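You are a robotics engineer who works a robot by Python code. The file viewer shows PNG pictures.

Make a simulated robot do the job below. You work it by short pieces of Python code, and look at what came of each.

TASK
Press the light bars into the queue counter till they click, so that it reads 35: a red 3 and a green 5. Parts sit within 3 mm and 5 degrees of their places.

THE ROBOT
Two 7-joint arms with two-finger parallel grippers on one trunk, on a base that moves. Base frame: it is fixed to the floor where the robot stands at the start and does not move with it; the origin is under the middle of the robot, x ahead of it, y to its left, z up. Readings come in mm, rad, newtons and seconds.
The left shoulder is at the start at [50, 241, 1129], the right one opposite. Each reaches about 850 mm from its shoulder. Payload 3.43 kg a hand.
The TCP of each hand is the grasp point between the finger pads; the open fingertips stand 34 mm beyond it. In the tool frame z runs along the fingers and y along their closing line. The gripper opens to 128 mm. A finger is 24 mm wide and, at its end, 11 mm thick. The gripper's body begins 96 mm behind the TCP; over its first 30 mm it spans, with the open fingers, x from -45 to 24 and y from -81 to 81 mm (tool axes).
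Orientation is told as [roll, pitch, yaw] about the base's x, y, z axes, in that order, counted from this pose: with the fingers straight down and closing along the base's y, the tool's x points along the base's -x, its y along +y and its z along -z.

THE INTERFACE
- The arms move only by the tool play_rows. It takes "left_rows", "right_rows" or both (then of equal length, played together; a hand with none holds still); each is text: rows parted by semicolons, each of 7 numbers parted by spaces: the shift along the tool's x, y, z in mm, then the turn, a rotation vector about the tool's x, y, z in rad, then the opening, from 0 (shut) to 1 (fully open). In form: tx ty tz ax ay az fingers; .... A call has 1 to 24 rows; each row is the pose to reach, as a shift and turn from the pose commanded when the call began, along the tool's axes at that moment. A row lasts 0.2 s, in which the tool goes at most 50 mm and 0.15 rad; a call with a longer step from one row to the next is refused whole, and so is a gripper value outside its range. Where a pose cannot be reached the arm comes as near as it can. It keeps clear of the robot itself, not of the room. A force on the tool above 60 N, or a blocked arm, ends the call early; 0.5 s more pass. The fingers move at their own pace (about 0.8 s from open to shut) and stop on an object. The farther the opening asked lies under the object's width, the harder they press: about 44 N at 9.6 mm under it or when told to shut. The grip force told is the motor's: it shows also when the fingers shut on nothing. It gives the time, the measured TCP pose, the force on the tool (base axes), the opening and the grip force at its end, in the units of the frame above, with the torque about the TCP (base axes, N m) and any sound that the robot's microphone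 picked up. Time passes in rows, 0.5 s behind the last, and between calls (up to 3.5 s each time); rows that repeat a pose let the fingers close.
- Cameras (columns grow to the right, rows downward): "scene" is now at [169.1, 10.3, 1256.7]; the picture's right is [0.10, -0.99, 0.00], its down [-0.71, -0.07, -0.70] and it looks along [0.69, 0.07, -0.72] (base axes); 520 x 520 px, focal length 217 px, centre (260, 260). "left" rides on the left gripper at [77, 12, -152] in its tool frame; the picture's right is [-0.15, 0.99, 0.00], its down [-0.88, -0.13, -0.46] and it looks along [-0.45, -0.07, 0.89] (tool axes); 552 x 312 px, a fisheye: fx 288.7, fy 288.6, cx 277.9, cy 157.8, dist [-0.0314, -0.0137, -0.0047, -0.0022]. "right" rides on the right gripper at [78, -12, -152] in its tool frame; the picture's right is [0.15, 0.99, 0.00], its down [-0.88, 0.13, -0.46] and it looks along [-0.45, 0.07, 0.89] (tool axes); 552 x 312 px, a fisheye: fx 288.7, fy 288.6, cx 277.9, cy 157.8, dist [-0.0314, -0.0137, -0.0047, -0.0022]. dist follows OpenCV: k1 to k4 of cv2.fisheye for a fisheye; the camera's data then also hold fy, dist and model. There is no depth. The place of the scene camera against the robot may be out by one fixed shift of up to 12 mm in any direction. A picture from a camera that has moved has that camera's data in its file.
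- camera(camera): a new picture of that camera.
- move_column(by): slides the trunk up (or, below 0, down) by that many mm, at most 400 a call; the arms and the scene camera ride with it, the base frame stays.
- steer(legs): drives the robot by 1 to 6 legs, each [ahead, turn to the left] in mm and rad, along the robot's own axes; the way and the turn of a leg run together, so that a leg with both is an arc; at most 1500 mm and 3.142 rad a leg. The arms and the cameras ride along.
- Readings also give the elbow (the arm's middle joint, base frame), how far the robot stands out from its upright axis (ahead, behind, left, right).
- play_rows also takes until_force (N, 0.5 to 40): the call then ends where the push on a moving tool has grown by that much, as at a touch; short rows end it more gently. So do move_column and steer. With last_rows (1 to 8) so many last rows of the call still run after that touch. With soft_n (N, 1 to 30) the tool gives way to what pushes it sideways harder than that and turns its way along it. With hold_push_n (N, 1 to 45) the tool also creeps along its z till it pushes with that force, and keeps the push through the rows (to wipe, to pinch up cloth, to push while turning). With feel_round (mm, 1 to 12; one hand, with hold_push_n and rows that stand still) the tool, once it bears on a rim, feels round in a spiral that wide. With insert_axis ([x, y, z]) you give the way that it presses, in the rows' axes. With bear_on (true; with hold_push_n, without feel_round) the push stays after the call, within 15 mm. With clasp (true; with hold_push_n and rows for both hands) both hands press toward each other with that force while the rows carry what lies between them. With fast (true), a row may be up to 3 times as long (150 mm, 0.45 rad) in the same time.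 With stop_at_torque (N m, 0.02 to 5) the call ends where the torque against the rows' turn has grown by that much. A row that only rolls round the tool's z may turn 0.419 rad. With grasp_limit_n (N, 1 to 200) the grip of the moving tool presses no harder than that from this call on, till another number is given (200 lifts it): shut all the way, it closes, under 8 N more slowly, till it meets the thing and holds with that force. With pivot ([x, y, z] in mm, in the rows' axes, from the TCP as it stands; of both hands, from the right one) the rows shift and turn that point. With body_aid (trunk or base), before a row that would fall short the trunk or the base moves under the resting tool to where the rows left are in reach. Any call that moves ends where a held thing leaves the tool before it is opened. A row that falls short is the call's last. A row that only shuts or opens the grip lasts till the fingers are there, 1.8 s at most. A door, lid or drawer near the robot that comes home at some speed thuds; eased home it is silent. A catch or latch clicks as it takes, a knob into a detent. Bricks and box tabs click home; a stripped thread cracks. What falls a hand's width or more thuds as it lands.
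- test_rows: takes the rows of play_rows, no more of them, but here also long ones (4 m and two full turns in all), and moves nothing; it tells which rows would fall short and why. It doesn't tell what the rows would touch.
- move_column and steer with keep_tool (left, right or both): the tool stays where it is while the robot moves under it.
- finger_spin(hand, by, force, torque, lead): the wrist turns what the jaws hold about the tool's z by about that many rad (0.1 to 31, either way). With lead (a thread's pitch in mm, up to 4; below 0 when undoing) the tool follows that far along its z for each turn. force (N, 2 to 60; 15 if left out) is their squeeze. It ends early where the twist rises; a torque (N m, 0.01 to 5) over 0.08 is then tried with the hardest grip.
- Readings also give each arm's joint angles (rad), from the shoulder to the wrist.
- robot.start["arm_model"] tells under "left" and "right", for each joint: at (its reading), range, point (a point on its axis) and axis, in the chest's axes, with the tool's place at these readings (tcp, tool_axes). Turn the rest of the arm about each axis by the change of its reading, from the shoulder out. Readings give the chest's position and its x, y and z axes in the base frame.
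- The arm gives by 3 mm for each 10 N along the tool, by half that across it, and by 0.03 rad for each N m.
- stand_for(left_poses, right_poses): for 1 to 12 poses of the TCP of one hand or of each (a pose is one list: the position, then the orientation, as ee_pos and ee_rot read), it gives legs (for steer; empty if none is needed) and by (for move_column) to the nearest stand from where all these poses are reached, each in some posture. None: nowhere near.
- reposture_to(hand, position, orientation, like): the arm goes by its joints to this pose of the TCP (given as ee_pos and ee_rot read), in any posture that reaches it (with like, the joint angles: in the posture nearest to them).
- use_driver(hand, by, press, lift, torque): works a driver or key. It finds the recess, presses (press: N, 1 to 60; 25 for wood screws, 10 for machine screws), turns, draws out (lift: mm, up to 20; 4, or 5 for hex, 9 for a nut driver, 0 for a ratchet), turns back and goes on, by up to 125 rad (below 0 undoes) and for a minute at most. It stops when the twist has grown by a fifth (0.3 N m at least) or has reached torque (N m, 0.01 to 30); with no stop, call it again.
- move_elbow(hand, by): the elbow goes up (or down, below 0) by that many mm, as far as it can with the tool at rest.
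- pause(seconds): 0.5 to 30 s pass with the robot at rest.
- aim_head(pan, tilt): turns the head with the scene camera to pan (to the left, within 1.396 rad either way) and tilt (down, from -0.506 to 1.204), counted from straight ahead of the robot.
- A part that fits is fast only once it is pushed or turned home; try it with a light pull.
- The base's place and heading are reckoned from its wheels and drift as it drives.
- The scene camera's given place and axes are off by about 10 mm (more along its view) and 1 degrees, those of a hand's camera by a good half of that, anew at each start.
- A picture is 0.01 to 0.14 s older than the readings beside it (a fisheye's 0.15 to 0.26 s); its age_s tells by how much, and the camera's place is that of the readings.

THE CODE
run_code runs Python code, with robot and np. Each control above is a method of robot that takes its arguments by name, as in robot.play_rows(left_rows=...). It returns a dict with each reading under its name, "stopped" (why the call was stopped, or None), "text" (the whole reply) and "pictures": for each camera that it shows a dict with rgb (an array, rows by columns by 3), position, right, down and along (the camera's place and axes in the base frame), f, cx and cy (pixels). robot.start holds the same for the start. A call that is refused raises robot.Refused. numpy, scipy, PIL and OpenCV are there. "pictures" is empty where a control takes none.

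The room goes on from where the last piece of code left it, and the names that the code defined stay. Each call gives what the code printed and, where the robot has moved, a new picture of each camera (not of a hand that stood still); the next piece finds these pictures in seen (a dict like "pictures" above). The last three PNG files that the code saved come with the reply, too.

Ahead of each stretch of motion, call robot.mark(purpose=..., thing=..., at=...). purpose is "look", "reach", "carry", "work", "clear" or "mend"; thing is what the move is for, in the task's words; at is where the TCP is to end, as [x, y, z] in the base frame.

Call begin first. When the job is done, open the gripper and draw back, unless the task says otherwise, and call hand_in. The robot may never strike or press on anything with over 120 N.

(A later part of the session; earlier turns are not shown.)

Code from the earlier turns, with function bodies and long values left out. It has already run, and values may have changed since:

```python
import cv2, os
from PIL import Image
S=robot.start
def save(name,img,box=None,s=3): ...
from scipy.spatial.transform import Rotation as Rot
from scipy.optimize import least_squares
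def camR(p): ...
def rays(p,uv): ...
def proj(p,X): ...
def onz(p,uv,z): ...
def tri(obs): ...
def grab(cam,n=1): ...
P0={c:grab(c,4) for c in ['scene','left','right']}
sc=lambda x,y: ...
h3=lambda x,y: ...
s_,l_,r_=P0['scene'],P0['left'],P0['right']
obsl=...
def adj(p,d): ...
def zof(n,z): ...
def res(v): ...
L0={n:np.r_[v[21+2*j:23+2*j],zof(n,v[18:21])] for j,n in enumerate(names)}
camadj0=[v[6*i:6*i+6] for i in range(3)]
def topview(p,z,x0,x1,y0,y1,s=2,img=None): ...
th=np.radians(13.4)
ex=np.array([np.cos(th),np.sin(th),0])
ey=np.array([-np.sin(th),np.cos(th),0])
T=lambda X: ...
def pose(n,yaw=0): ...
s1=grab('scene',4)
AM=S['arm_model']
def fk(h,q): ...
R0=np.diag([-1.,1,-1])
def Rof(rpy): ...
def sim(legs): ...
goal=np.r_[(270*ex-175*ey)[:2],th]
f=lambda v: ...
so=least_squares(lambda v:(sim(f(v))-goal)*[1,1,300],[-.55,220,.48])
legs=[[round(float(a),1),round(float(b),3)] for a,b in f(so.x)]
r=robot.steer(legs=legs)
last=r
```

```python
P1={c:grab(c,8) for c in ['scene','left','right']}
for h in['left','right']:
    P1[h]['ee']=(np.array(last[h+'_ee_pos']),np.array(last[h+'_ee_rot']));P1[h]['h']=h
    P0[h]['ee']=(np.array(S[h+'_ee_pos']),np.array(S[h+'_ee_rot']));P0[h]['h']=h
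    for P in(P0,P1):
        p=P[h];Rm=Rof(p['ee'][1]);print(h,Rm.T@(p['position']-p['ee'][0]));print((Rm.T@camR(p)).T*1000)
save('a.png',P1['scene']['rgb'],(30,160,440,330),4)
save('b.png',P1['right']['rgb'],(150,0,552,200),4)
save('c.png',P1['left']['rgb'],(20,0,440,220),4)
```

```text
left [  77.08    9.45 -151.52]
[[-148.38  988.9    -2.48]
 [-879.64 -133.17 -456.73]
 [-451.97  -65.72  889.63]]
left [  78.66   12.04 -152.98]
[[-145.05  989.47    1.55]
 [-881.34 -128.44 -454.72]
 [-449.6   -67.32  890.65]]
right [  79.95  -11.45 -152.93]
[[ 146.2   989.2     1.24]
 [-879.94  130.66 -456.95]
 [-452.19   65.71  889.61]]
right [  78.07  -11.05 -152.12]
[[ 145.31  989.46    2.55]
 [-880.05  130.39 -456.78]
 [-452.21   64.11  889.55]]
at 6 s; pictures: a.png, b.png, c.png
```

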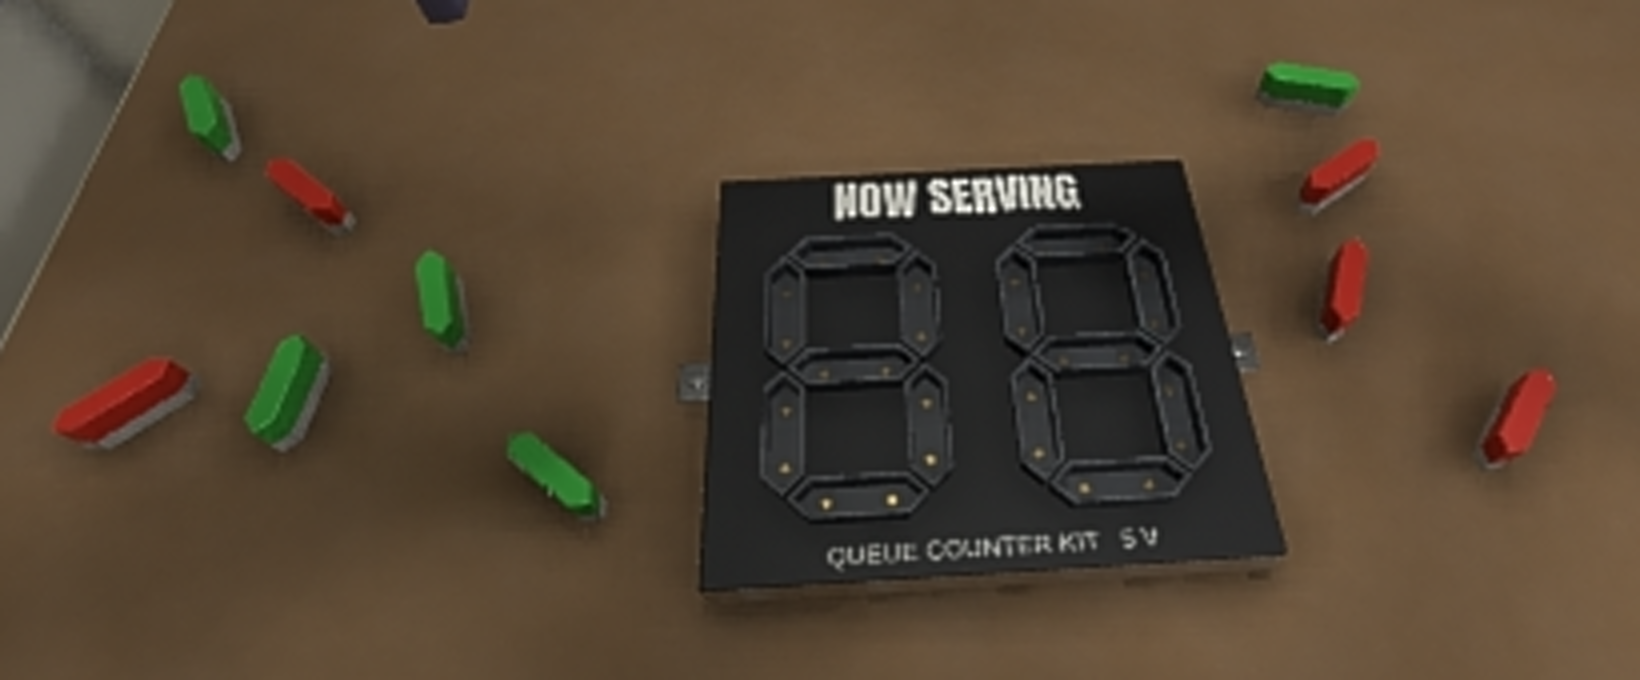

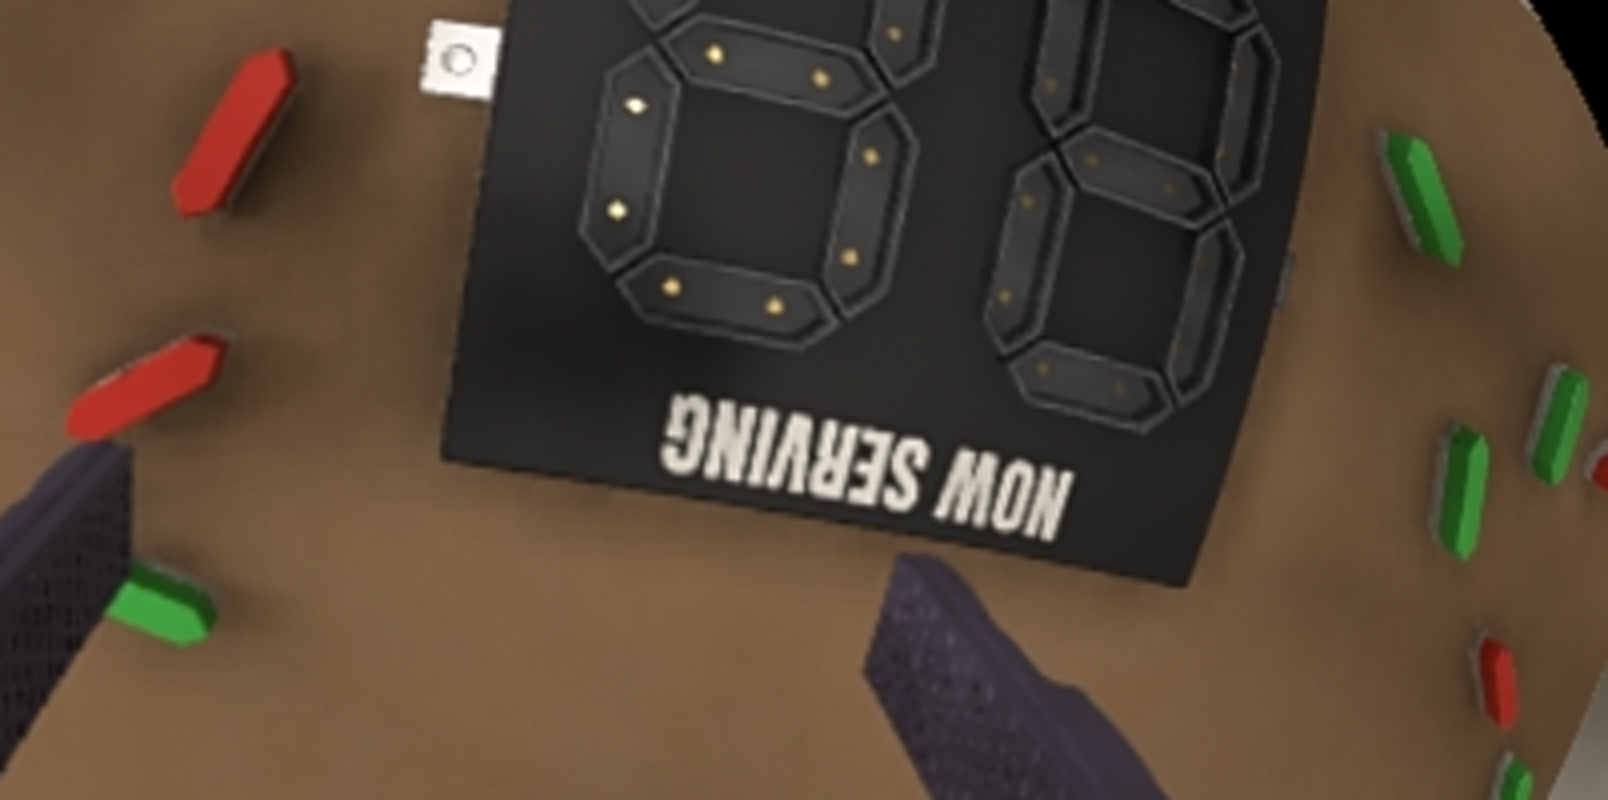

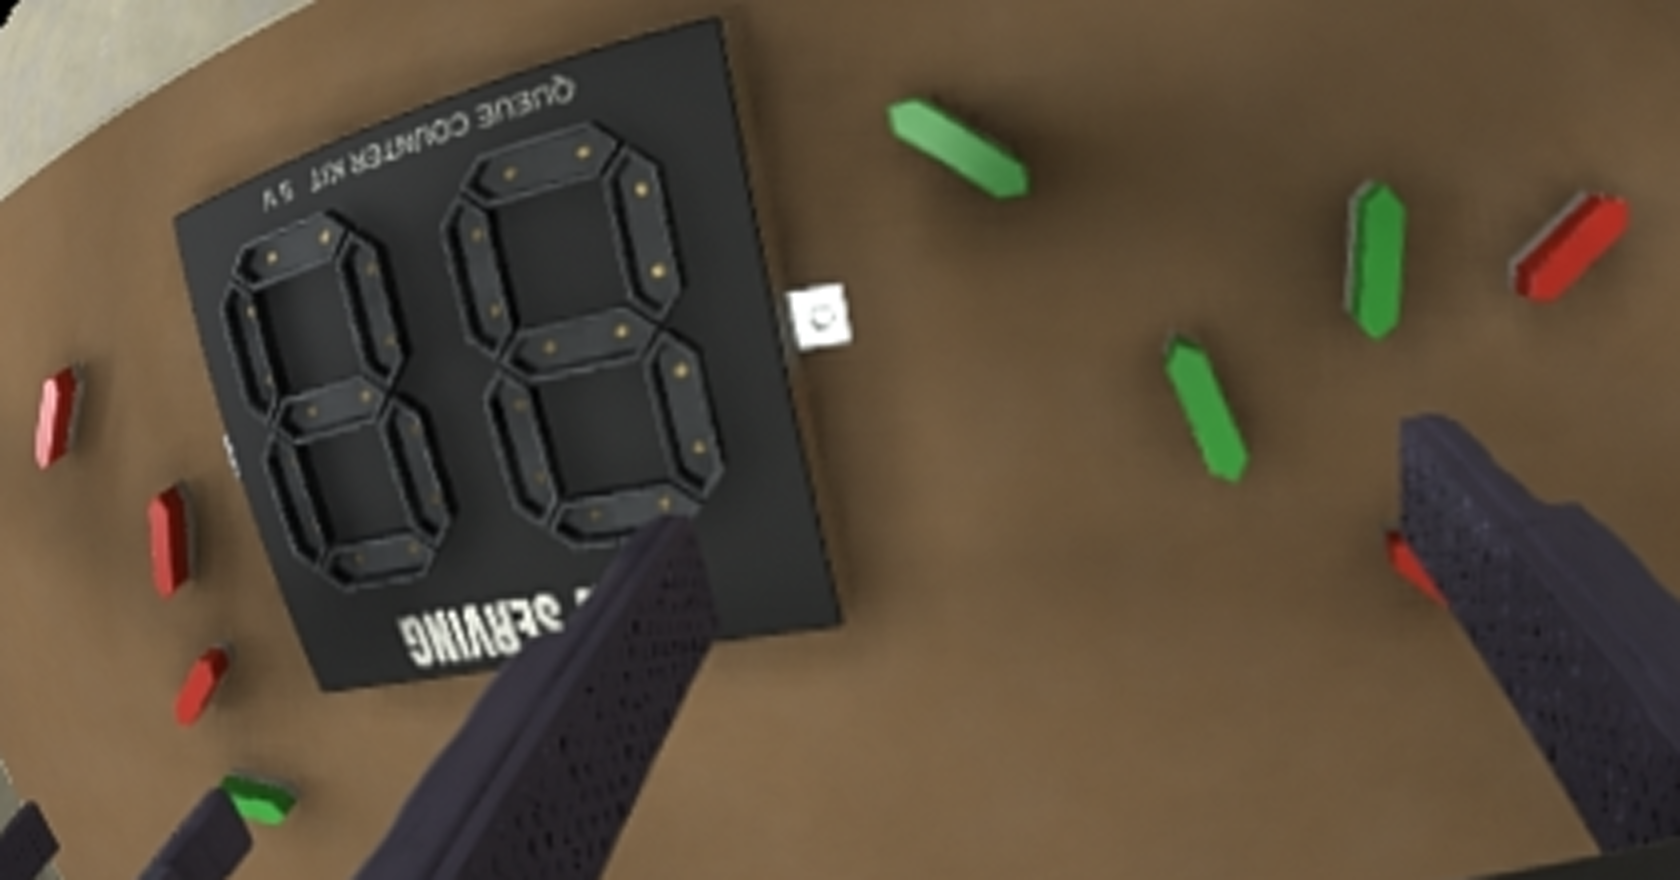

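```python
from scipy import ndimage as ndi
from scipy.spatial import ConvexHull
SEG={'a':(1,0,1),'b':(.5,-.5,0),'c':(-.5,-.5,0),'d':(-1,0,1),'e':(-.5,.5,0),'f':(.5,.5,0),'g':(0,0,1)}
M=dict(cx=695.,cy=-55.,cth=th,zd=826.,pu=70.,pv=70.,D=62.,s=16.,zc=826.,u0=-124.,u1=124.,hv=140.,zb=829.,L=29.,W=7.5,tip=7.5,hc=14.,dx=0.,dy=0.,dth=0.)
def cw(M,u,v,z):
    c,s=np.cos(M['cth']),np.sin(M['cth']);u=np.asarray(u,float);v=np.asarray(v,float)
    return np.stack([M['cx']+c*u-s*v,M['cy']+s*u+c*v,z+0*u],-1)
def seguv(M,n):
    a,b,hz=SEG[n[0]];return a*M['pu'],b*M['pv']+(M['D'] if n[1]=='L' else -M['D']),hz
DOTS=[k+d+e for d in'LR' for k in SEG for e in'+-']
def ptsW(M):
    U=[];V=[];Z=[]
    for n in DOTS:
        u,v,hz=seguv(M,n);s=M['s']*(1 if n[2]=='+' else -1)
        U.append(u+s*(1-hz));V.append(v+s*hz);Z.append(M['zd'])
    U+=[M['u0'],M['u0'],M['u1'],M['u1']];V+=[M['hv'],-M['hv'],M['hv'],-M['hv']];Z+=[M['zc']]*4
    return cw(M,U,V,np.array(Z))
PN=DOTS+['cFL','cFR','cBL','cBR'];PI={n:i for i,n in enumerate(PN)}
def dotref(p,uv,rad=2.5):
    im=p['rgbf'];y=(im[...,0]+im[...,1])/2
    y=ndi.gaussian_filter(y*1.0-im[...,2]*0.6,0.6)
    uv=np.array(uv,float);R=int(rad*2+2)
    for _ in range(6):
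        x0,y0=int(round(uv[0])),int(round(uv[1]))
        if x0-R<0 or y0-R<0 or x0+R>=y.shape[1] or y0+R>=y.shape[0]:return None,0
        Y,X=np.mgrid[y0-R:y0+R+1,x0-R:x0+R+1];w=y[y0-R:y0+R+1,x0-R:x0+R+1];d=np.hypot(X-uv[0],Y-uv[1])
        bg=np.median(w[(d>rad)&(d<rad+1.5)]);pk=w[d<rad].max()-bg
        ww=np.clip(w-bg-0.3*pk,0,None)*(d<rad+.5)
        if ww.sum()<=0:return None,0
        uv=np.array([(ww*X).sum(),(ww*Y).sum()])/ww.sum()
    return uv,pk
def z4(x0,y0,s=4): return lambda x,y:np.array([x0+(x+.5)/s-.5,y0+(y+.5)/s-.5])
fa,fb,fc=z4(30,160),z4(150,0),z4(20,0)
man={'scene':(fa,{'dL+':(826,503),'dL-':(892,499),'eL-':(785,468),'eL+':(786,411),'cL-':(931,460),'cL+':(926,403),'gL+':(824,374),'gL-':(886,370),'fL-':(786,343),'bL-':(921,336),'bL+':(917,287),'dR+':(1084,488),'dR-':(1149,484),'eR-':(1039,453),'eR+':(1031,397),'cR-':(1181,446),'fR-':(1022,331),'fR+':(1015,283),'cFL':(699,591),'cFR':(1288,553),'cBL':(721,182),'cBR':(1183,159)}),
'right':(fb,{'gR-':(715,53),'gR+':(821,78),'bR-':(635,105),'bR+':(618,209),'fR-':(871,156),'fR+':(850,257),'aR-':(671,287),'aR+':(774,306),'eR+':(895,33),'cL+':(1051,85),'gL-':(1091,160),'gL+':(1169,189),'bL-':(1027,201),'bL+':(1005,296),'aL-':(1043,369),'aL+':(1120,389),'cBR':(440,459),'cBL':(1187,588)}),
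'left':(fc,{'dL+':(583,152),'dL-':(510,174),'eL-':(641,189),'eL+':(658,271),'cL-':(477,234),'cL+':(495,311),'gL+':(622,331),'gL-':(550,347),'fL-':(681,370),'fL+':(699,447),'aL+':(665,503),'dR+':(324,237),'dR-':(272,258),'eR-':(371,269),'eR+':(390,341),'gR+':(365,397),'gR-':(312,411),'cFL':(720,16),'cFR':(173,218),'cBL':(844,624),'cBR':(323,692)})}
VIEWS=[]
for c in man:
    f,d=man[c];o={}
    for n,xy in d.items():
        uv=f(*xy)
        if n in DOTS:
            u2,pk=dotref(P1[c],uv,2)
            if u2 is not None and np.linalg.norm(u2-uv)<0.8:uv=u2
        o[n]=uv
    VIEWS.append(dict(cam=c,p=P1[c],stand=1,pts=o,bars={}))
VIEWS.append(dict(cam='scene',p=P0['scene'],stand=0,pts={n:obsl[n][0][1] for n in['cFL','cFR','cBL','cBR']},bars={}))
VIEWS.append(dict(cam='left',p=P0['left'],stand=0,pts={'cFL':h3(637,516),'cFR':h3(320,631)},bars={}))
VIEWS.append(dict(cam='right',p=P0['right'],stand=0,pts={'cFL':h3(1259,473),'cFR':h3(684,521),'dR-':h3(821,587),'dR+':h3(888,583),'cR-':h3(783,626),'cR+':h3(789,674),'eR-':h3(932,612),'eR+':h3(933,662),'cL-':h3(1042,602),'bL-':h3(1033,710),'dL-':h3(1081,564)},bars={}))
def colscore(p,col):
    im=p['rgbf'];R,G,B=im[...,0],im[...,1],im[...,2]
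    return (G-R) if col=='g' else (R-1.5*G)
def barcontour(p,col,uv,rad):
    s=colscore(p,col);H,W=s.shape
    lab,n=ndi.label(s>18)
    Y,X=np.mgrid[:H,:W];d=np.hypot(X-uv[0],Y-uv[1]);c=(lab>0)&(d<rad)
    if not c.any():return None
    m=lab==lab[c][np.argmin(d[c])]
    if m.sum()<25:return None
    inner=ndi.binary_erosion(m,iterations=2 if m.sum()>400 else 1)
    if inner.sum()<4:return None
    outer=~ndi.binary_dilation(m,iterations=2)
    ii=ndi.distance_transform_edt(~inner,return_distances=False,return_indices=True);oo=ndi.distance_transform_edt(~outer,return_distances=False,return_indices=True)
    g=s-ndi.gaussian_filter((s[ii[0],ii[1]]+s[oo[0],oo[1]])/2,.7)
    g[outer]=np.minimum(g[outer],-5);g[inner]=np.maximum(g[inner],3)
    ys,xs=np.where(~outer);x0,x1,y0,y1=max(xs.min()-2,0),min(xs.max()+3,W),max(ys.min()-2,0),min(ys.max()+3,H)
    K=8;gb=cv2.resize(g[y0:y1,x0:x1].astype(np.float32),None,fx=K,fy=K,interpolation=cv2.INTER_LINEAR)
    cs,_=cv2.findContours((gb>0).astype(np.uint8),cv2.RETR_EXTERNAL,cv2.CHAIN_APPROX_NONE)
    c=max(cs,key=len)[:,0,:].astype(float);c=(c+.5)/K-.5+[x0,y0]
    c=c[np.linspace(0,len(c)-1,48 if m.sum()<1500 else 90).astype(int)]
    ix=np.clip(c.round().astype(int),0,[W-1,H-1]);ob=p['rgbf'][oo[0][ix[:,1],ix[:,0]],oo[1][ix[:,1],ix[:,0]]]
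    fm=fingermask(p)
    ok=(c[:,0]>1)&(c[:,1]>1)&(c[:,0]<W-2)&(c[:,1]<H-2)&~fm[ix[:,1],ix[:,0]]
    return c[ok] if ok.sum()>12 else None
def fingermask(p):
    if 'fm' not in p:
        im=ndi.gaussian_filter(p['rgbf'],(1,1,0));m=(im[...,2]>im[...,1]*1.12+1)
        m=ndi.binary_opening(m,iterations=2);p['fm']=ndi.binary_dilation(m,iterations=4)
    return p['fm']
BN=['g1','g2','g3','g4','g5','r1','r2','r3','r4','r5']
for n,a in zip(BN,[61,11,26,37,-90,-38,54,-29,-17,-42]): M[n+'x'],M[n+'y'],M[n+'a']=L0[n][0],L0[n][1],np.radians(a)
for c in['scene','left','right']:
    for i in range(6):M[c+str(i)]=0.
def hexa(L,W,t): return np.array([[L,0],[L-t,W],[-L+t,W],[-L,0],[-L+t,-W],[L-t,-W]])
def prism(M,x,y,a,z):
    h=hexa(M['L'],M['W'],M['tip'])@np.array([[np.cos(a),np.sin(a)],[-np.sin(a),np.cos(a)]])+[x,y]
    return np.r_[np.c_[h,np.full(6,z)],np.c_[h,np.full(6,z-M['hc'])]]
def sild(uv,c):
    hv=uv[cv2.convexHull(uv.astype(np.float32),returnPoints=False)[:,0]];e=np.roll(hv,-1,0)-hv;nn=np.c_[e[:,1],-e[:,0]];nn/=np.linalg.norm(nn,axis=1)[:,None]+1e-9
    nn*=np.sign(((hv-hv.mean(0))*nn).sum(1))[:,None]
    return ((c[:,None,:]-hv[None])*nn[None]).sum(2).max(1)
def orth(R):
    u,_,vt=np.linalg.svd(R);return u@vt
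def vcam(M,V,i=None):
    p=V['p'];c=V['cam']
    if 'Rn' not in V:V['Rn']=orth(camR(p));V['pn']=np.array(p['position'])
    d=np.array([M[c+str(k)] for k in range(6)])
    if i is not None:d=d+np.array([M.get('v%d_%d'%(i,k),0.) for k in range(6)])
    pos=V['pn']+V['Rn']@d[:3];R=V['Rn']@cv2.Rodrigues(d[3:].copy())[0]
    if V['stand']==0:
        Rz=cv2.Rodrigues(np.array([0,0,M['dth']]))[0];pos=Rz@pos+[M['dx'],M['dy'],0];R=Rz@R
    q=dict(p);q['position']=pos;q['right'],q['down'],q['along']=R.T
    return q
def vres(M,i,PW=None):
    V=VIEWS[i];q=vcam(M,V,i);out=[]
    if V['pts']:
        if PW is None:PW=ptsW(M)
        ns=list(V['pts']);sg=np.array([0.25 if n in DOTS else 0.5 for n in ns])[:,None]*V.get('sg',1)
        out.append(((proj(q,PW[[PI[n] for n in ns]])-np.array([V['pts'][n] for n in ns]))/sg).ravel())
    for n,c in V['bars'].items():
        out.append(sild(proj(q,prism(M,M[n+'x'],M[n+'y'],M[n+'a'],M['zb'])),c)/1.0)
    out.append(np.array([M.get('v%d_%d'%(i,k),0.) for k in range(6)])/V.get('ps',np.array([1,1,1,.0015,.0015,.0015])))
    return np.concatenate(out)
EXTRA=[]
def pres(M):
    o=[M['dx']/10,M['dy']/10,M['dth']/.02]
    for c,a,b in[('scene',9,.015),('left',4,.008),('right',4,.008)]:
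        o+=[M[c+str(k)]/(a if k<3 else b) for k in range(6)]
    for f in EXTRA:o+=list(f(M))
    return np.array(o)
def BA(it=6,verbose=True):
    for i in range(len(VIEWS)):
        for k in range(6):M.setdefault('v%d_%d'%(i,k),0.)
    keys=list(M);KI={k:j for j,k in enumerate(keys)}
    CK=['cx','cy','cth','zd','pu','pv','D','s','zc','u0','u1','hv']
    for _ in range(it):
        H=np.eye(len(keys))*1e-6;g=np.zeros(len(keys));PW=ptsW(M);rms=[]
        blocks=[(lambda k=None:pres(M),[k for k in keys if k[0]!='v'],False)]
        for i,V in enumerate(VIEWS):
            ks=[V['cam']+str(k) for k in range(6)]+['v%d_%d'%(i,k) for k in range(6)]+(CK if V['pts'] else [])+(['zb','L','W','tip','hc'] if V['bars'] else [])+[n+e for n in V['bars'] for e in'xya']+(['dx','dy','dth'] if V['stand']==0 else [])
            blocks.append(((lambda k=None,i=i:vres(M,i,None if k in CK else PW)),ks,True))
        for f,ks,rob in blocks:
            r0=f();J=np.zeros((len(r0),len(ks)))
            for j,k in enumerate(ks):
                o=M[k];M[k]=o+1e-5;J[:,j]=(f(k)-r0)/1e-5;M[k]=o
            w=np.ones(len(r0))
            if rob:w[:-6]=1/np.maximum(1,np.abs(r0[:-6])/1.5)
            ix=[KI[k] for k in ks];H[np.ix_(ix,ix)]+=J.T@(J*w[:,None]);g[ix]+=J.T@(w*r0);rms.append(np.sqrt(np.mean(r0**2)))
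        d=np.linalg.solve(H,-g)
        for k,x in zip(keys,d):M[k]+=x
    global SD
    SD=dict(zip(keys,np.sqrt(np.diag(np.linalg.inv(H)))))
    print('rms',np.array(rms))
    if verbose:
        print({k:(round(float(M[k]),3),round(float(SD[k]),3)) for k in keys[:20]})
        for c in['scene','left','right']:print(c,np.array([M[c+str(k)] for k in range(6)])*[1,1,1,57.3,57.3,57.3],np.array([SD[c+str(k)] for k in range(6)])*[1,1,1,57.3,57.3,57.3])
BA()
FREE=set(BN)
def findbars(i):
    V=VIEWS[i];q=vcam(M,V,i);H,W=V['p']['rgb'].shape[:2];V['bars']={}
    for n in FREE:
        pr=proj(q,prism(M,M[n+'x'],M[n+'y'],M[n+'a'],M['zb']));uv=pr.mean(0)
        if not(0<uv[0]<W and 0<uv[1]<H):continue
        if V['cam']!='scene' and pr[:,1].max()>(222 if V['cam']=='left' else 240):continue
        c=barcontour(V['p'],n[0],uv,8)
        if c is not None and len(c)>30:V['bars'][n]=c
for i in range(len(VIEWS)):findbars(i);print(i,sorted(VIEWS[i]['bars']))
BA(10)
for n in BN:print(n,round(M[n+'x'],1),round(M[n+'y'],1),round(np.degrees(M[n+'a']),1))
```

```text
rms [0.86 0.34 0.27 0.34 0.36 0.29 1.02]
{'cx': (685.253, 2.979), 'cy': (-61.58, 2.905), 'cth': (0.232, 0.005), 'zd': (831.814, 5.554), 'pu': (71.426, 0.892), 'pv': (71.534, 0.887), 'D': (62.606, 0.762), 's': (15.839, 0.203), 'zc': (827.746, 5.672), 'u0': (-109.463, 1.403), 'u1': (136.91, 1.792), 'hv': (138.4, 1.703), 'zb': (829.0, 1000.0), 'L': (29.0, 1000.0), 'W': (7.5, 1000.0), 'tip': (7.5, 1000.0), 'hc': (14.0, 1000.0), 'dx': (5.148, 3.628), 'dy': (-6.008, 2.408), 'dth': (0.001, 0.003)}
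scene [-7.35 -4.99  9.53 -0.65 -0.17 -0.36] [3.58 3.88 2.98 0.24 0.29 0.26]
left [-1.45  2.42 -6.98 -0.76 -0.41 -0.07] [3.42 2.92 2.8  0.22 0.23 0.26]
right [-0.11 -2.3   5.95  0.41  0.4   0.35] [3.66 2.94 2.89 0.2  0.23 0.26]
0 ['g1', 'g2', 'g3', 'g4', 'g5', 'r1', 'r2', 'r3', 'r4', 'r5']
1 ['g1', 'g2', 'g3', 'g4', 'g5', 'r2', 'r4', 'r5']
2 ['g1', 'g2', 'g3', 'g5', 'r1', 'r3', 'r4', 'r5']
3 ['g1', 'g2', 'g4', 'g5', 'r1', 'r2', 'r3', 'r4']
4 ['g1', 'g2']
5 ['g1', 'g2', 'g3', 'r1', 'r3']
rms [0.9  0.25 0.67 0.78 0.35 0.44 0.7 ]
{'cx': (685.342, 2.849), 'cy': (-62.041, 2.772), 'cth': (0.233, 0.004), 'zd': (831.408, 4.97), 'pu': (71.489, 0.804), 'pv': (71.629, 0.811), 'D': (62.678, 0.7), 's': (15.852, 0.185), 'zc': (827.324, 5.043), 'u0': (-109.1, 1.277), 'u1': (137.093, 1.606), 'hv': (138.591, 1.567), 'zb': (830.056, 5.022), 'L': (29.335, 0.378), 'W': (7.518, 0.117), 'tip': (7.64, 0.344), 'hc': (14.74, 0.327), 'dx': (5.723, 3.328), 'dy': (-2.214, 1.839), 'dth': (-0.003, 0.002)}
scene [-7.82 -4.81  9.55 -0.69 -0.04 -0.51] [2.88 2.9  2.81 0.12 0.17 0.21]
left [-1.02  1.38 -7.81 -0.87 -0.42 -0.19] [3.36 2.66 2.64 0.15 0.16 0.23]
right [-0.94 -2.81  6.28  0.35  0.38  0.29] [3.55 2.71 2.8  0.14 0.15 0.23]
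g1 593.0 136.9 61.9
g2 616.0 294.1 6.4
g3 682.9 237.9 30.7
g4 790.7 442.0 39.6
g5 934.8 -245.9 -93.3
r1 595.0 373.8 -36.5
r2 742.3 348.8 62.0
r3 709.1 -345.4 -27.8
r4 777.5 -260.6 -10.1
r5 863.4 -261.8 -43.9
at 6 s; pictures: none, as the robot has not moved
```

```python
def toolW(p,X): 
    return p['ee'][0]+np.atleast_2d(X)@Rof(p['ee'][1]).T
def crop(p,c,r=20,s=10,pts=None,gain=1.6):
    x0,y0=int(c[0])-r,int(c[1])-r
    im=np.pad(p['rgbf'],((100,100),(100,100),(0,0)))[y0+100:y0+100+2*r,x0+100:x0+100+2*r]
    im=cv2.resize(np.clip(im*gain,0,255).astype(np.uint8),None,fx=s,fy=s,interpolation=cv2.INTER_CUBIC)
    if pts is not None:
        for u in pts:cv2.circle(im,(int((u[0]-x0+.5)*s),int((u[1]-y0+.5)*s)),2,(0,255,255),-1)
    cv2.putText(im,'%d,%d'%(x0,y0),(2,14),0,.5,(255,255,0))
    return im
tips=np.array([[7,-63.9,34],[-7,-63.9,34],[7,63.9,34],[-7,63.9,34]])
rows=[]
for i,h,cs in[(2,'left',[(188,145),(378,120)]),(1,'right',[(178,128),(378,155)])]:
    q=vcam(M,VIEWS[i],i);pr=proj(q,toolW(P1[h],tips));print(pr)
    rows.append(np.hstack([crop(P1[h],c,30,10,pr) for c in cs]))
Image.fromarray(np.vstack(rows)).save('a.png')
q=vcam(M,VIEWS[0],0);pr=np.r_[proj(q,toolW(P1['left'],tips)),proj(q,toolW(P1['right'],tips))];print(pr)
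Image.fromarray(np.hstack([crop(P1['scene'],c,20,10,pr) for c in[(22,160),(140,155),(308,145),(390,142)]])).save('b.png')
```

```text
[[196.61 135.09]
 [201.2  151.41]
 [366.5  112.67]
 [366.94 130.12]]
[[185.63 121.07]
 [185.32 139.72]
 [367.53 145.04]
 [362.44 162.36]]
[[138.85 164.41]
 [140.91 156.67]
 [ 28.98 169.57]
 [ 33.76 161.56]
 [384.04 149.74]
 [381.29 144.42]
 [308.89 153.23]
 [307.42 147.78]]
at 6 s; pictures: a.png, b.png
```

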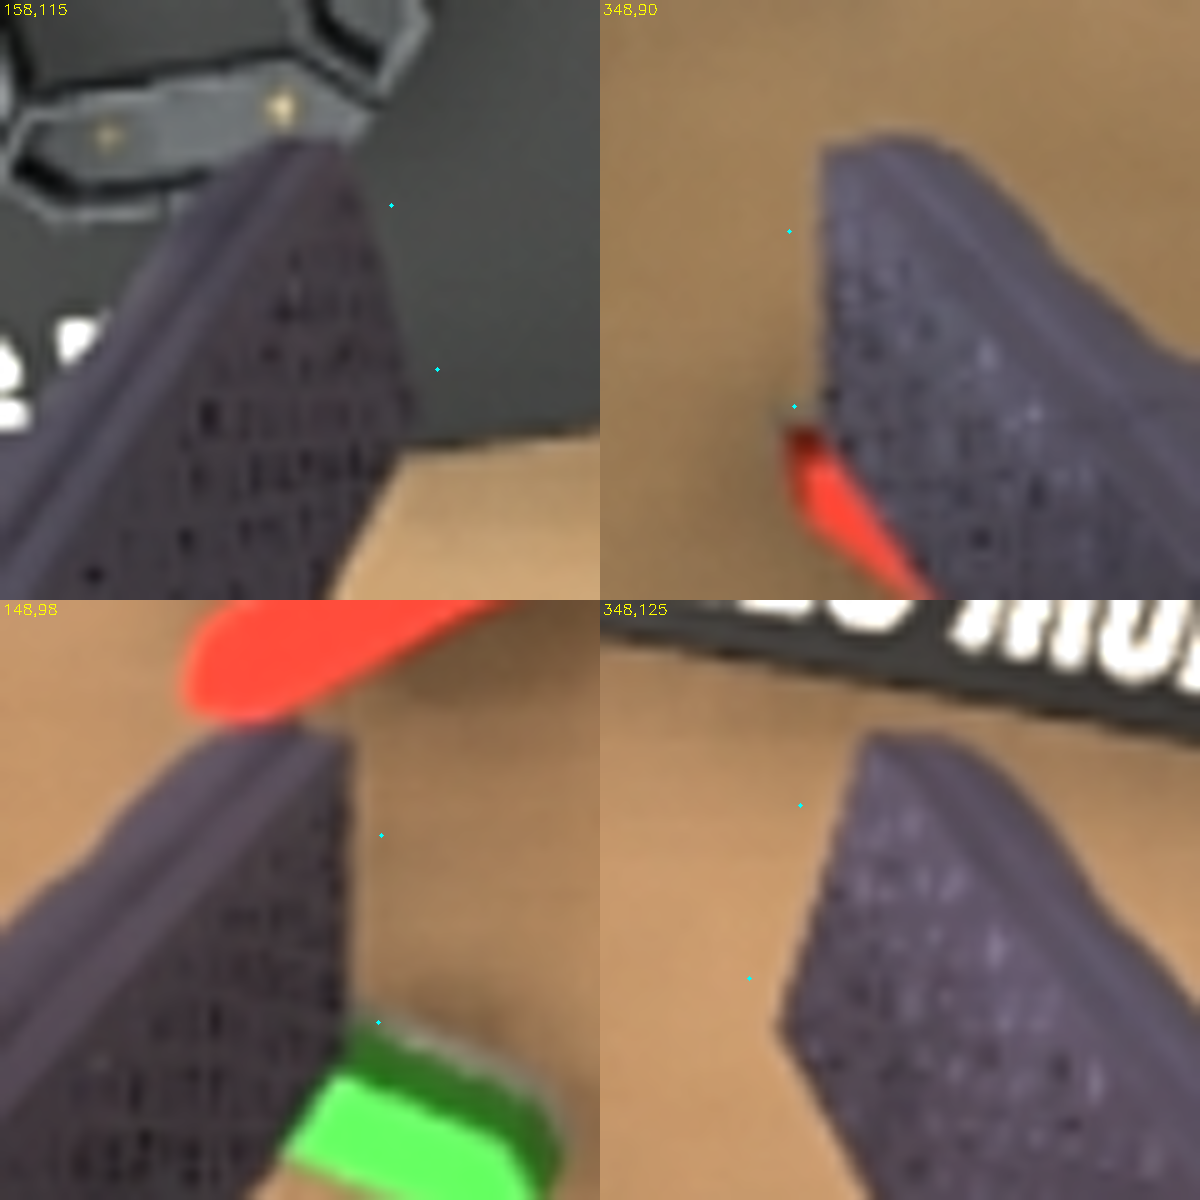

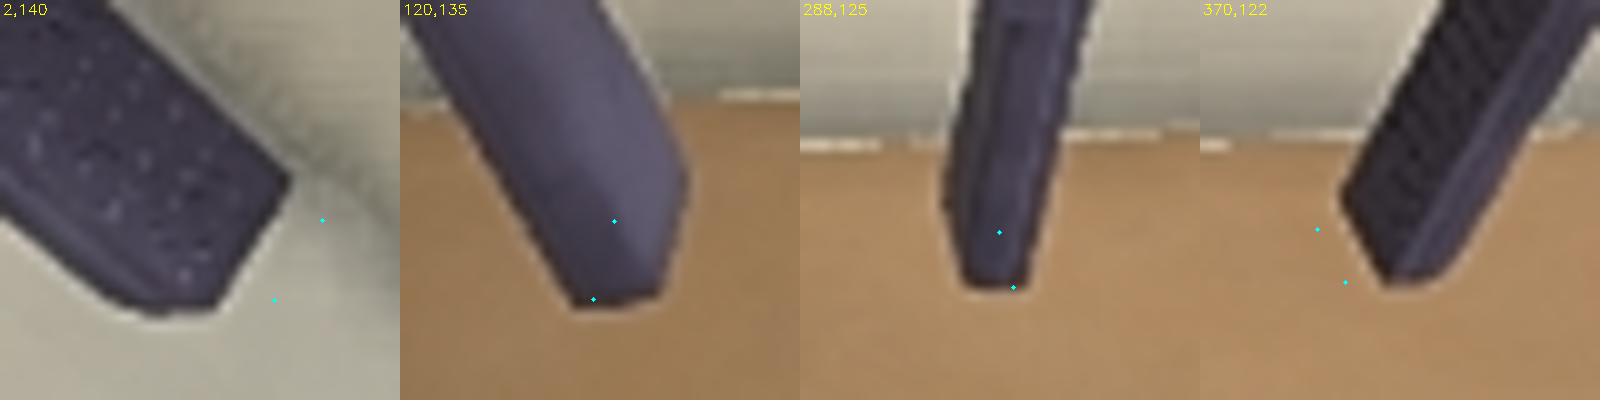

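```python
mir=np.diag([1.,-1,1])
Rl=orth(np.mean([Rof(P['left']['ee'][1]).T@camR(P['left']) for P in(P0,P1)]+[mir@Rof(P['right']['ee'][1]).T@camR(P['right'])@np.diag([-1.,1,1]) for P in(P0,P1)],axis=0))
MOUNT={'left':(np.array([77.5,11.7,-152.2]),Rl),'right':(np.array([77.5,-11.7,-152.2]),mir@Rl@np.diag([-1.,1,1]))}
def toolest(h,r,p=None,show=False):
    ps=[np.array(r[h+'_ee_pos'])];Rs=[Rof(r[h+'_ee_rot'])]
    C=np.array(r['chest axes']).T;a,b,_=fk(h,r[h+'_joint angles']);ps.append(C@a+r['chest position']);Rs.append(C@b)
    if p is not None:
        Rt=orth(camR(p))@MOUNT[h][1].T;Rs.append(Rt);ps.append(p['position']-Rt@MOUNT[h][0])
    if show:
        for a,b in zip(ps,Rs):print('  ',h,a,Rot.from_matrix(orth(b)@R0).as_euler('xyz')*57.3)
    return np.mean(ps,0),orth(np.mean(Rs,0))
def setpose(V,r):
    h=V['cam'];t,R=toolest(h,r,V['p'],True);V['tool']=(t,R);V['pn']=t+R@MOUNT[h][0];V['Rn']=R@MOUNT[h][1];V['ps']=np.array([.6,.6,.6,.001,.001,.001])
setpose(VIEWS[1],last);setpose(VIEWS[2],last);setpose(VIEWS[4],S);setpose(VIEWS[5],S)
def tcam(M,h):
    return vcam(M,dict(cam=h,p=P1[h],stand=1,pn=MOUNT[h][0],Rn=MOUNT[h][1]))
c10=lambda x0,y0,x,y:np.array([x0+x/10-.5,y0+y/10-.5])
FT={'left':np.array([c10(158,115,345,143),c10(158,115,420,413),c10(348,90,222,150),c10(348,90,224,420)]),
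'right':np.array([c10(148,98,354,138),c10(148,98,350,425),c10(348,125,265,134),c10(348,125,176,430)])}
FS={'left':([0,1,2,3],np.array([c10(120,135,263,297),c10(120,135,292,172),c10(2,140,216,312),c10(2,140,294,178)])),
'right':([0,1,2],np.array([c10(370,122,188,288),c10(370,122,137,197),c10(288,125,229,290)]))}
M.update(fw=11.,fy=66.,fz=34.)
def ftips(M): return np.array([[M['fw'],-M['fy'],M['fz']],[-M['fw'],-M['fy'],M['fz']],[M['fw'],M['fy'],M['fz']],[-M['fw'],M['fy'],M['fz']]])
def fres(M):
    o=[[(M['fz']-33.5)/1.5,(M['fy']-64)/2]]
    q=vcam(M,VIEWS[0],0)
    for h,i in[('left',2),('right',1)]:
        o.append((proj(tcam(M,h),ftips(M))-FT[h]).ravel()/.5)
        t,R=VIEWS[i]['tool'];o.append((proj(q,ftips(M)[FS[h][0]]@R.T+t)-FS[h][1]).ravel()/1.5)
    return np.concatenate(o)
EXTRA[:]=[fres]
BA(6);print(M['fw'],M['fy'],M['fz'],fres(M))
for n in BN:print(n,round(M[n+'x'],1),round(M[n+'y'],1),round(np.degrees(M[n+'a']),1))
qs=[vcam(M,VIEWS[i],i) for i in range(3)]
print('tabL',tri([(qs[0],fa(697,382)),(qs[2],fc(821,316))]),'tabR',tri([(qs[0],fa(1241,352)),(qs[1],fb(458,60))]))
```

```text
right [ 812.4 -158.2 1021.9] [ 0.    0.06 13.87]
   right [ 812.33 -158.24 1022.05] [ 0.05  0.08 13.73]
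   right [ 811.88 -157.94 1021.87] [-0.07  0.01 13.81]
   left [ 644.7  173.3 1080. ] [-0.   -0.06 13.87]
   left [ 643.7   173.95 1080.92] [-0.   -0.01 13.73]
   left [ 643.25  173.01 1080.64] [-0.14  0.07 13.94]
   left [ 395.   195.  1081.2] [-0.11  0.    0.11]
   left [ 394.96  194.52 1079.8 ] [ 0.02 -0.12  0.01]
   left [ 395.5   192.76 1080.56] [-0.05 -0.04 -0.01]
   right [ 480.6 -167.1 1022.1] [0.06 0.06 0.  ]
   right [ 479.57 -167.62 1020.38] [-0.03  0.08  0.08]
   right [ 478.26 -166.85 1022.89] [ 0.06  0.02 -0.  ]
rms [1.35 0.29 0.67 0.79 0.38 0.43 0.7 ]
{'cx': (687.113, 0.698), 'cy': (-61.134, 0.518), 'cth': (0.235, 0.002), 'zd': (828.43, 1.644), 'pu': (71.892, 0.175), 'pv': (71.952, 0.201), 'D': (62.962, 0.132), 's': (15.934, 0.063), 'zc': (824.183, 1.739), 'u0': (-109.762, 0.437), 'u1': (137.936, 0.538), 'hv': (139.322, 0.38), 'zb': (826.935, 1.73), 'L': (29.481, 0.198), 'W': (7.556, 0.084), 'tip': (7.589, 0.339), 'hc': (14.897, 0.286), 'dx': (3.643, 0.932), 'dy': (-1.299, 1.144), 'dth': (-0.005, 0.001)}
scene [-11.04  -2.57  11.18  -0.71  -0.11  -0.69] [1.07 1.19 1.37 0.12 0.11 0.09]
left [-2.15  1.7  -8.02 -0.95 -0.21 -0.3 ] [0.46 0.77 1.53 0.12 0.1  0.09]
right [-0.91 -1.49  7.51  0.32  0.39  0.08] [0.39 0.73 1.49 0.12 0.09 0.08]
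11.216617255243253 66.37581548553499 34.07260361781724 [ 0.38  1.19 -0.69 -0.46 -0.82 -2.03 -0.13  0.79  0.55  2.8  -3.8   1.39 -3.53  1.42  0.85  0.6   0.92  0.94 -0.27  0.22 -0.67  3.22 -0.16 -0.    0.75 -3.42
 -0.68  0.75 -0.25  1.12 -1.22  0.94]
g1 593.9 138.7 62.0
g2 616.8 296.9 6.5
g3 684.2 240.4 30.9
g4 792.0 445.6 39.7
g5 938.4 -245.5 -93.4
r1 595.5 377.2 -36.4
r2 743.5 351.9 62.1
r3 711.8 -346.5 -27.7
r4 780.2 -260.5 -10.0
r5 866.7 -261.6 -43.7
tabL (array([665.37,  89.41, 802.98]), [array([ 0., -0.]), array([ 0., -0.])]) tabR (array([ 736.01, -206.48,  804.13]), [array([-0.3, -0.2]), array([-0.5, -0.4])])
at 6 s; pictures: none, as the robot has not moved
```

```python
def cview(q,z,u0,u1,v0,v1,s=8,gain=2.2):
    us=np.arange(u1,u0,-1/s);vs=np.arange(v1,v0,-1/s);Vv,U=np.meshgrid(vs,us)
    uv=proj(q,cw(M,U.ravel(),Vv.ravel(),z)).astype(np.float32).reshape(*U.shape,2)
    return np.clip(cv2.remap(q['rgbf'],uv[...,0],uv[...,1],cv2.INTER_CUBIC)*gain,0,255).astype(np.uint8)
for z in np.arange(828,842,1.):
    ims=[cview(q,z,5,90,-115,115,2).mean(2) for q in qs];ims=[np.clip(ndi.gaussian_filter(a,1)-ndi.gaussian_filter(a,5),0,15) for a in ims]
    print(z,[round(np.corrcoef(ims[a].ravel(),ims[b].ravel())[0,1],3) for a,b in[(0,1),(0,2),(1,2)]])
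im=cview(qs[1],835,-20,95,-120,-5,10)
for k in range(-20,95,10):cv2.putText(im,str(k),(0,int((95-k)*10)),0,.5,(255,255,0));cv2.line(im,(0,(95-k)*10),(40,(95-k)*10),(255,255,0))
Image.fromarray(im).save('a.png')
ims=[]
for i,n in[(0,'r1'),(0,'g2'),(0,'g5'),(2,'r1'),(1,'g1'),(1,'g3')]:
    pr=prism(M,M[n+'x'],M[n+'y'],M[n+'a'],M['zb']);b=pr[:6].copy();b[:,2]=M['zb']-27
    uv=proj(qs[i],np.r_[pr,b]);ims.append(crop(qs[i],uv.mean(0),22,10,uv))
Image.fromarray(np.vstack([np.hstack(ims[:3]),np.hstack(ims[3:])])).save('b.png')
```

```text
828.0 [np.float64(0.088), np.float64(0.15), np.float64(0.106)]
829.0 [np.float64(0.076), np.float64(0.156), np.float64(0.143)]
830.0 [np.float64(0.061), np.float64(0.152), np.float64(0.154)]
831.0 [np.float64(0.041), np.float64(0.14), np.float64(0.141)]
832.0 [np.float64(0.022), np.float64(0.131), np.float64(0.104)]
833.0 [np.float64(0.021), np.float64(0.143), np.float64(0.047)]
834.0 [np.float64(0.076), np.float64(0.187), np.float64(-0.001)]
835.0 [np.float64(0.196), np.float64(0.271), np.float64(-0.001)]
836.0 [np.float64(0.365), np.float64(0.379), np.float64(0.101)]
837.0 [np.float64(0.542), np.float64(0.481), np.float64(0.322)]
838.0 [np.float64(0.659), np.float64(0.554), np.float64(0.562)]
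839.0 [np.float64(0.664), np.float64(0.569), np.float64(0.676)]
840.0 [np.float64(0.543), np.float64(0.513), np.float64(0.56)]
841.0 [np.float64(0.363), np.float64(0.405), np.float64(0.323)]
at 6 s; pictures: a.png, b.png
```

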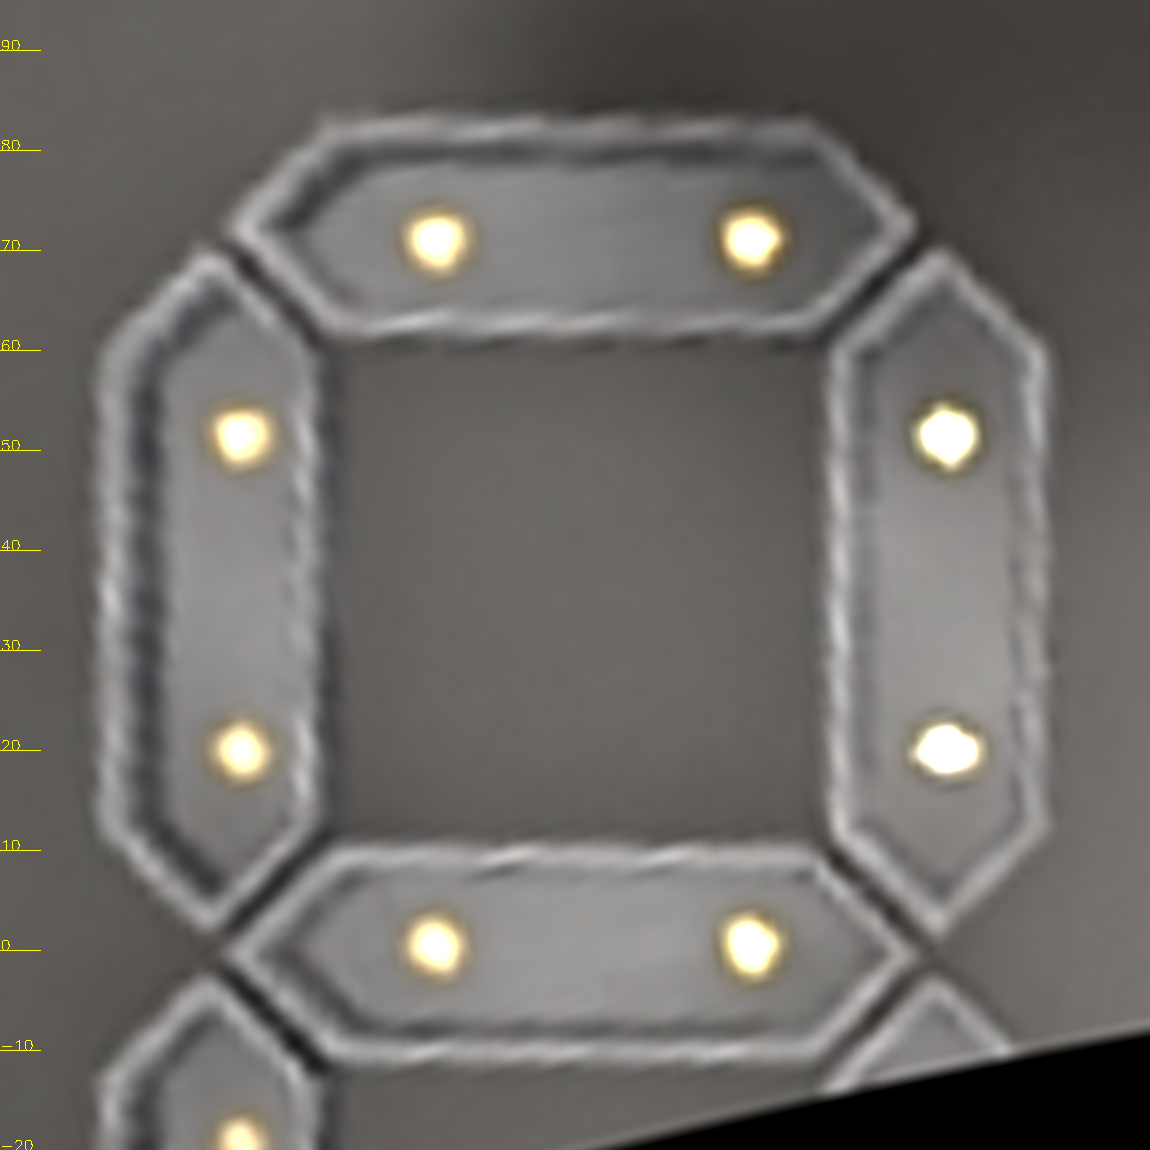

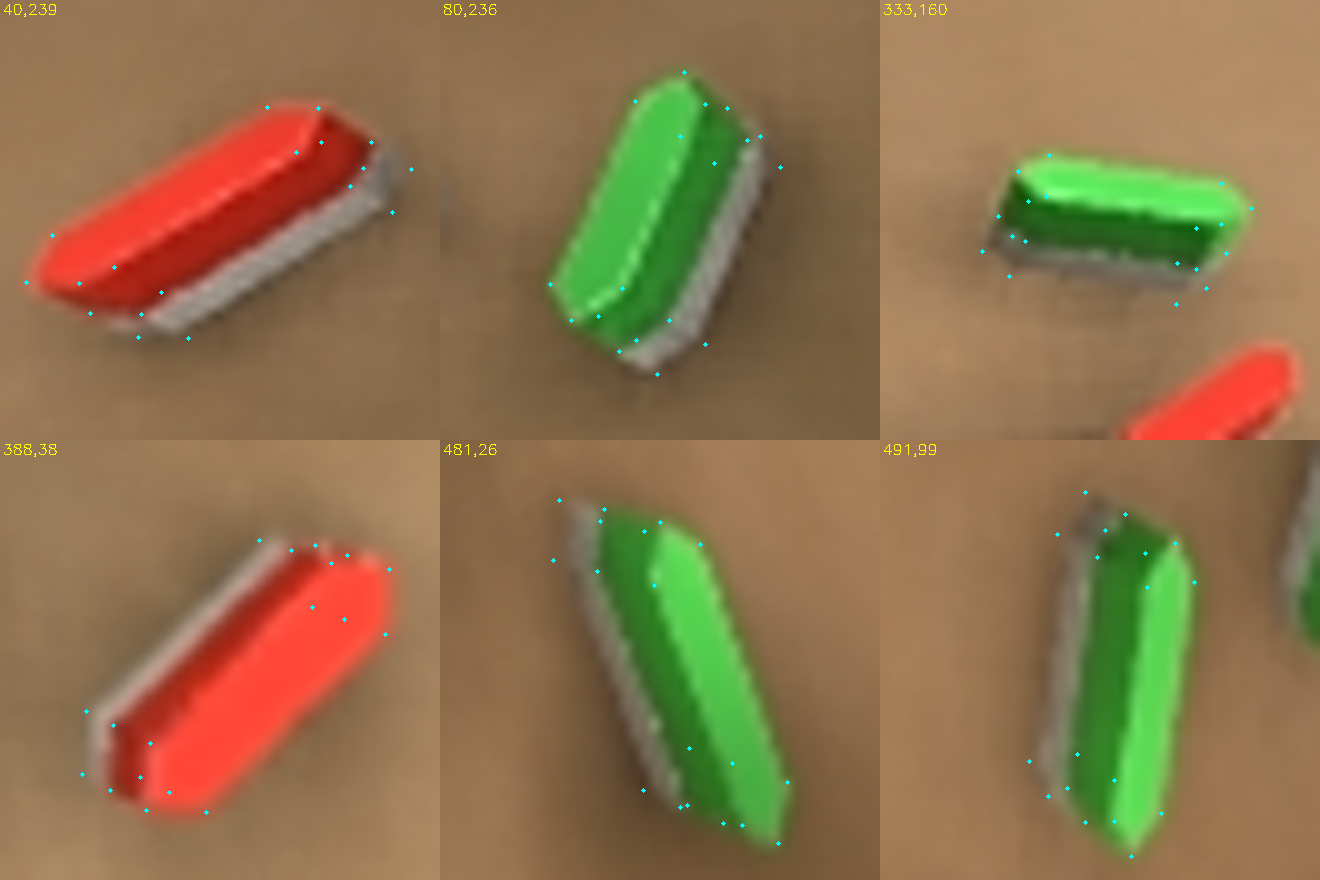

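```python
from scipy.interpolate import PchipInterpolator
CMD={'left':VIEWS[2]['tool'],'right':VIEWS[1]['tool']};OP={'left':1.,'right':1.}
def rowtxt(h,poses):
    t0,Rc=CMD[h];o=[]
    for t,R,g in poses:
        o.append(' '.join(['%.2f'%x for x in Rc.T@(np.array(t)-t0)]+['%.4f'%x for x in Rot.from_matrix(Rc.T@R).as_rotvec()]+['%.3f'%g]))
    return '; '.join(o)
Ry=lambda a:Rof([0,0,a])
def sock(n):
    u,v,hz=seguv(M,n);return cw(M,u,v,M['zd']),M['cth']+hz*np.pi/2
def near(a,ref): return a+np.pi*np.round((ref-a)/np.pi)
PLAN={'right':[('r3',-28,'cL',13),('r4',-10,'bL',13),('r5',-44,'aL',-77),('g5',-93,'aR',-77)],
'left':[('g2',6,'cR',13),('g3',31,'fR',13),('g4',40,'gR',103),('g1',62,'dR',103),('r2',62,'gL',103),('r1',143,'dL',103)]}
for h in PLAN:
  for part in([PLAN[h]] if h=='right' else [PLAN[h][:3],PLAN[h][3:]]):
    ps=[]
    for b,ya,s,yb in part:
        a=near(M[b+'a'],np.radians(ya));X,a2=sock(s);a2=near(a2,np.radians(yb))
        ps+=[([M[b+'x'],M[b+'y'],z],Ry(a),.3) for z in(900,851,925)]+[([X[0],X[1],z],Ry(a2),.3) for z in(925,872,920)]
    try:print(h,robot.test_rows(**{h+'_rows':rowtxt(h,ps)})['text'])
    except robot.Refused as e:print(h,e)
```

```text
right every row is in reach
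left every row is in reach
left every row is in reach
at 6 s; pictures: scene
```

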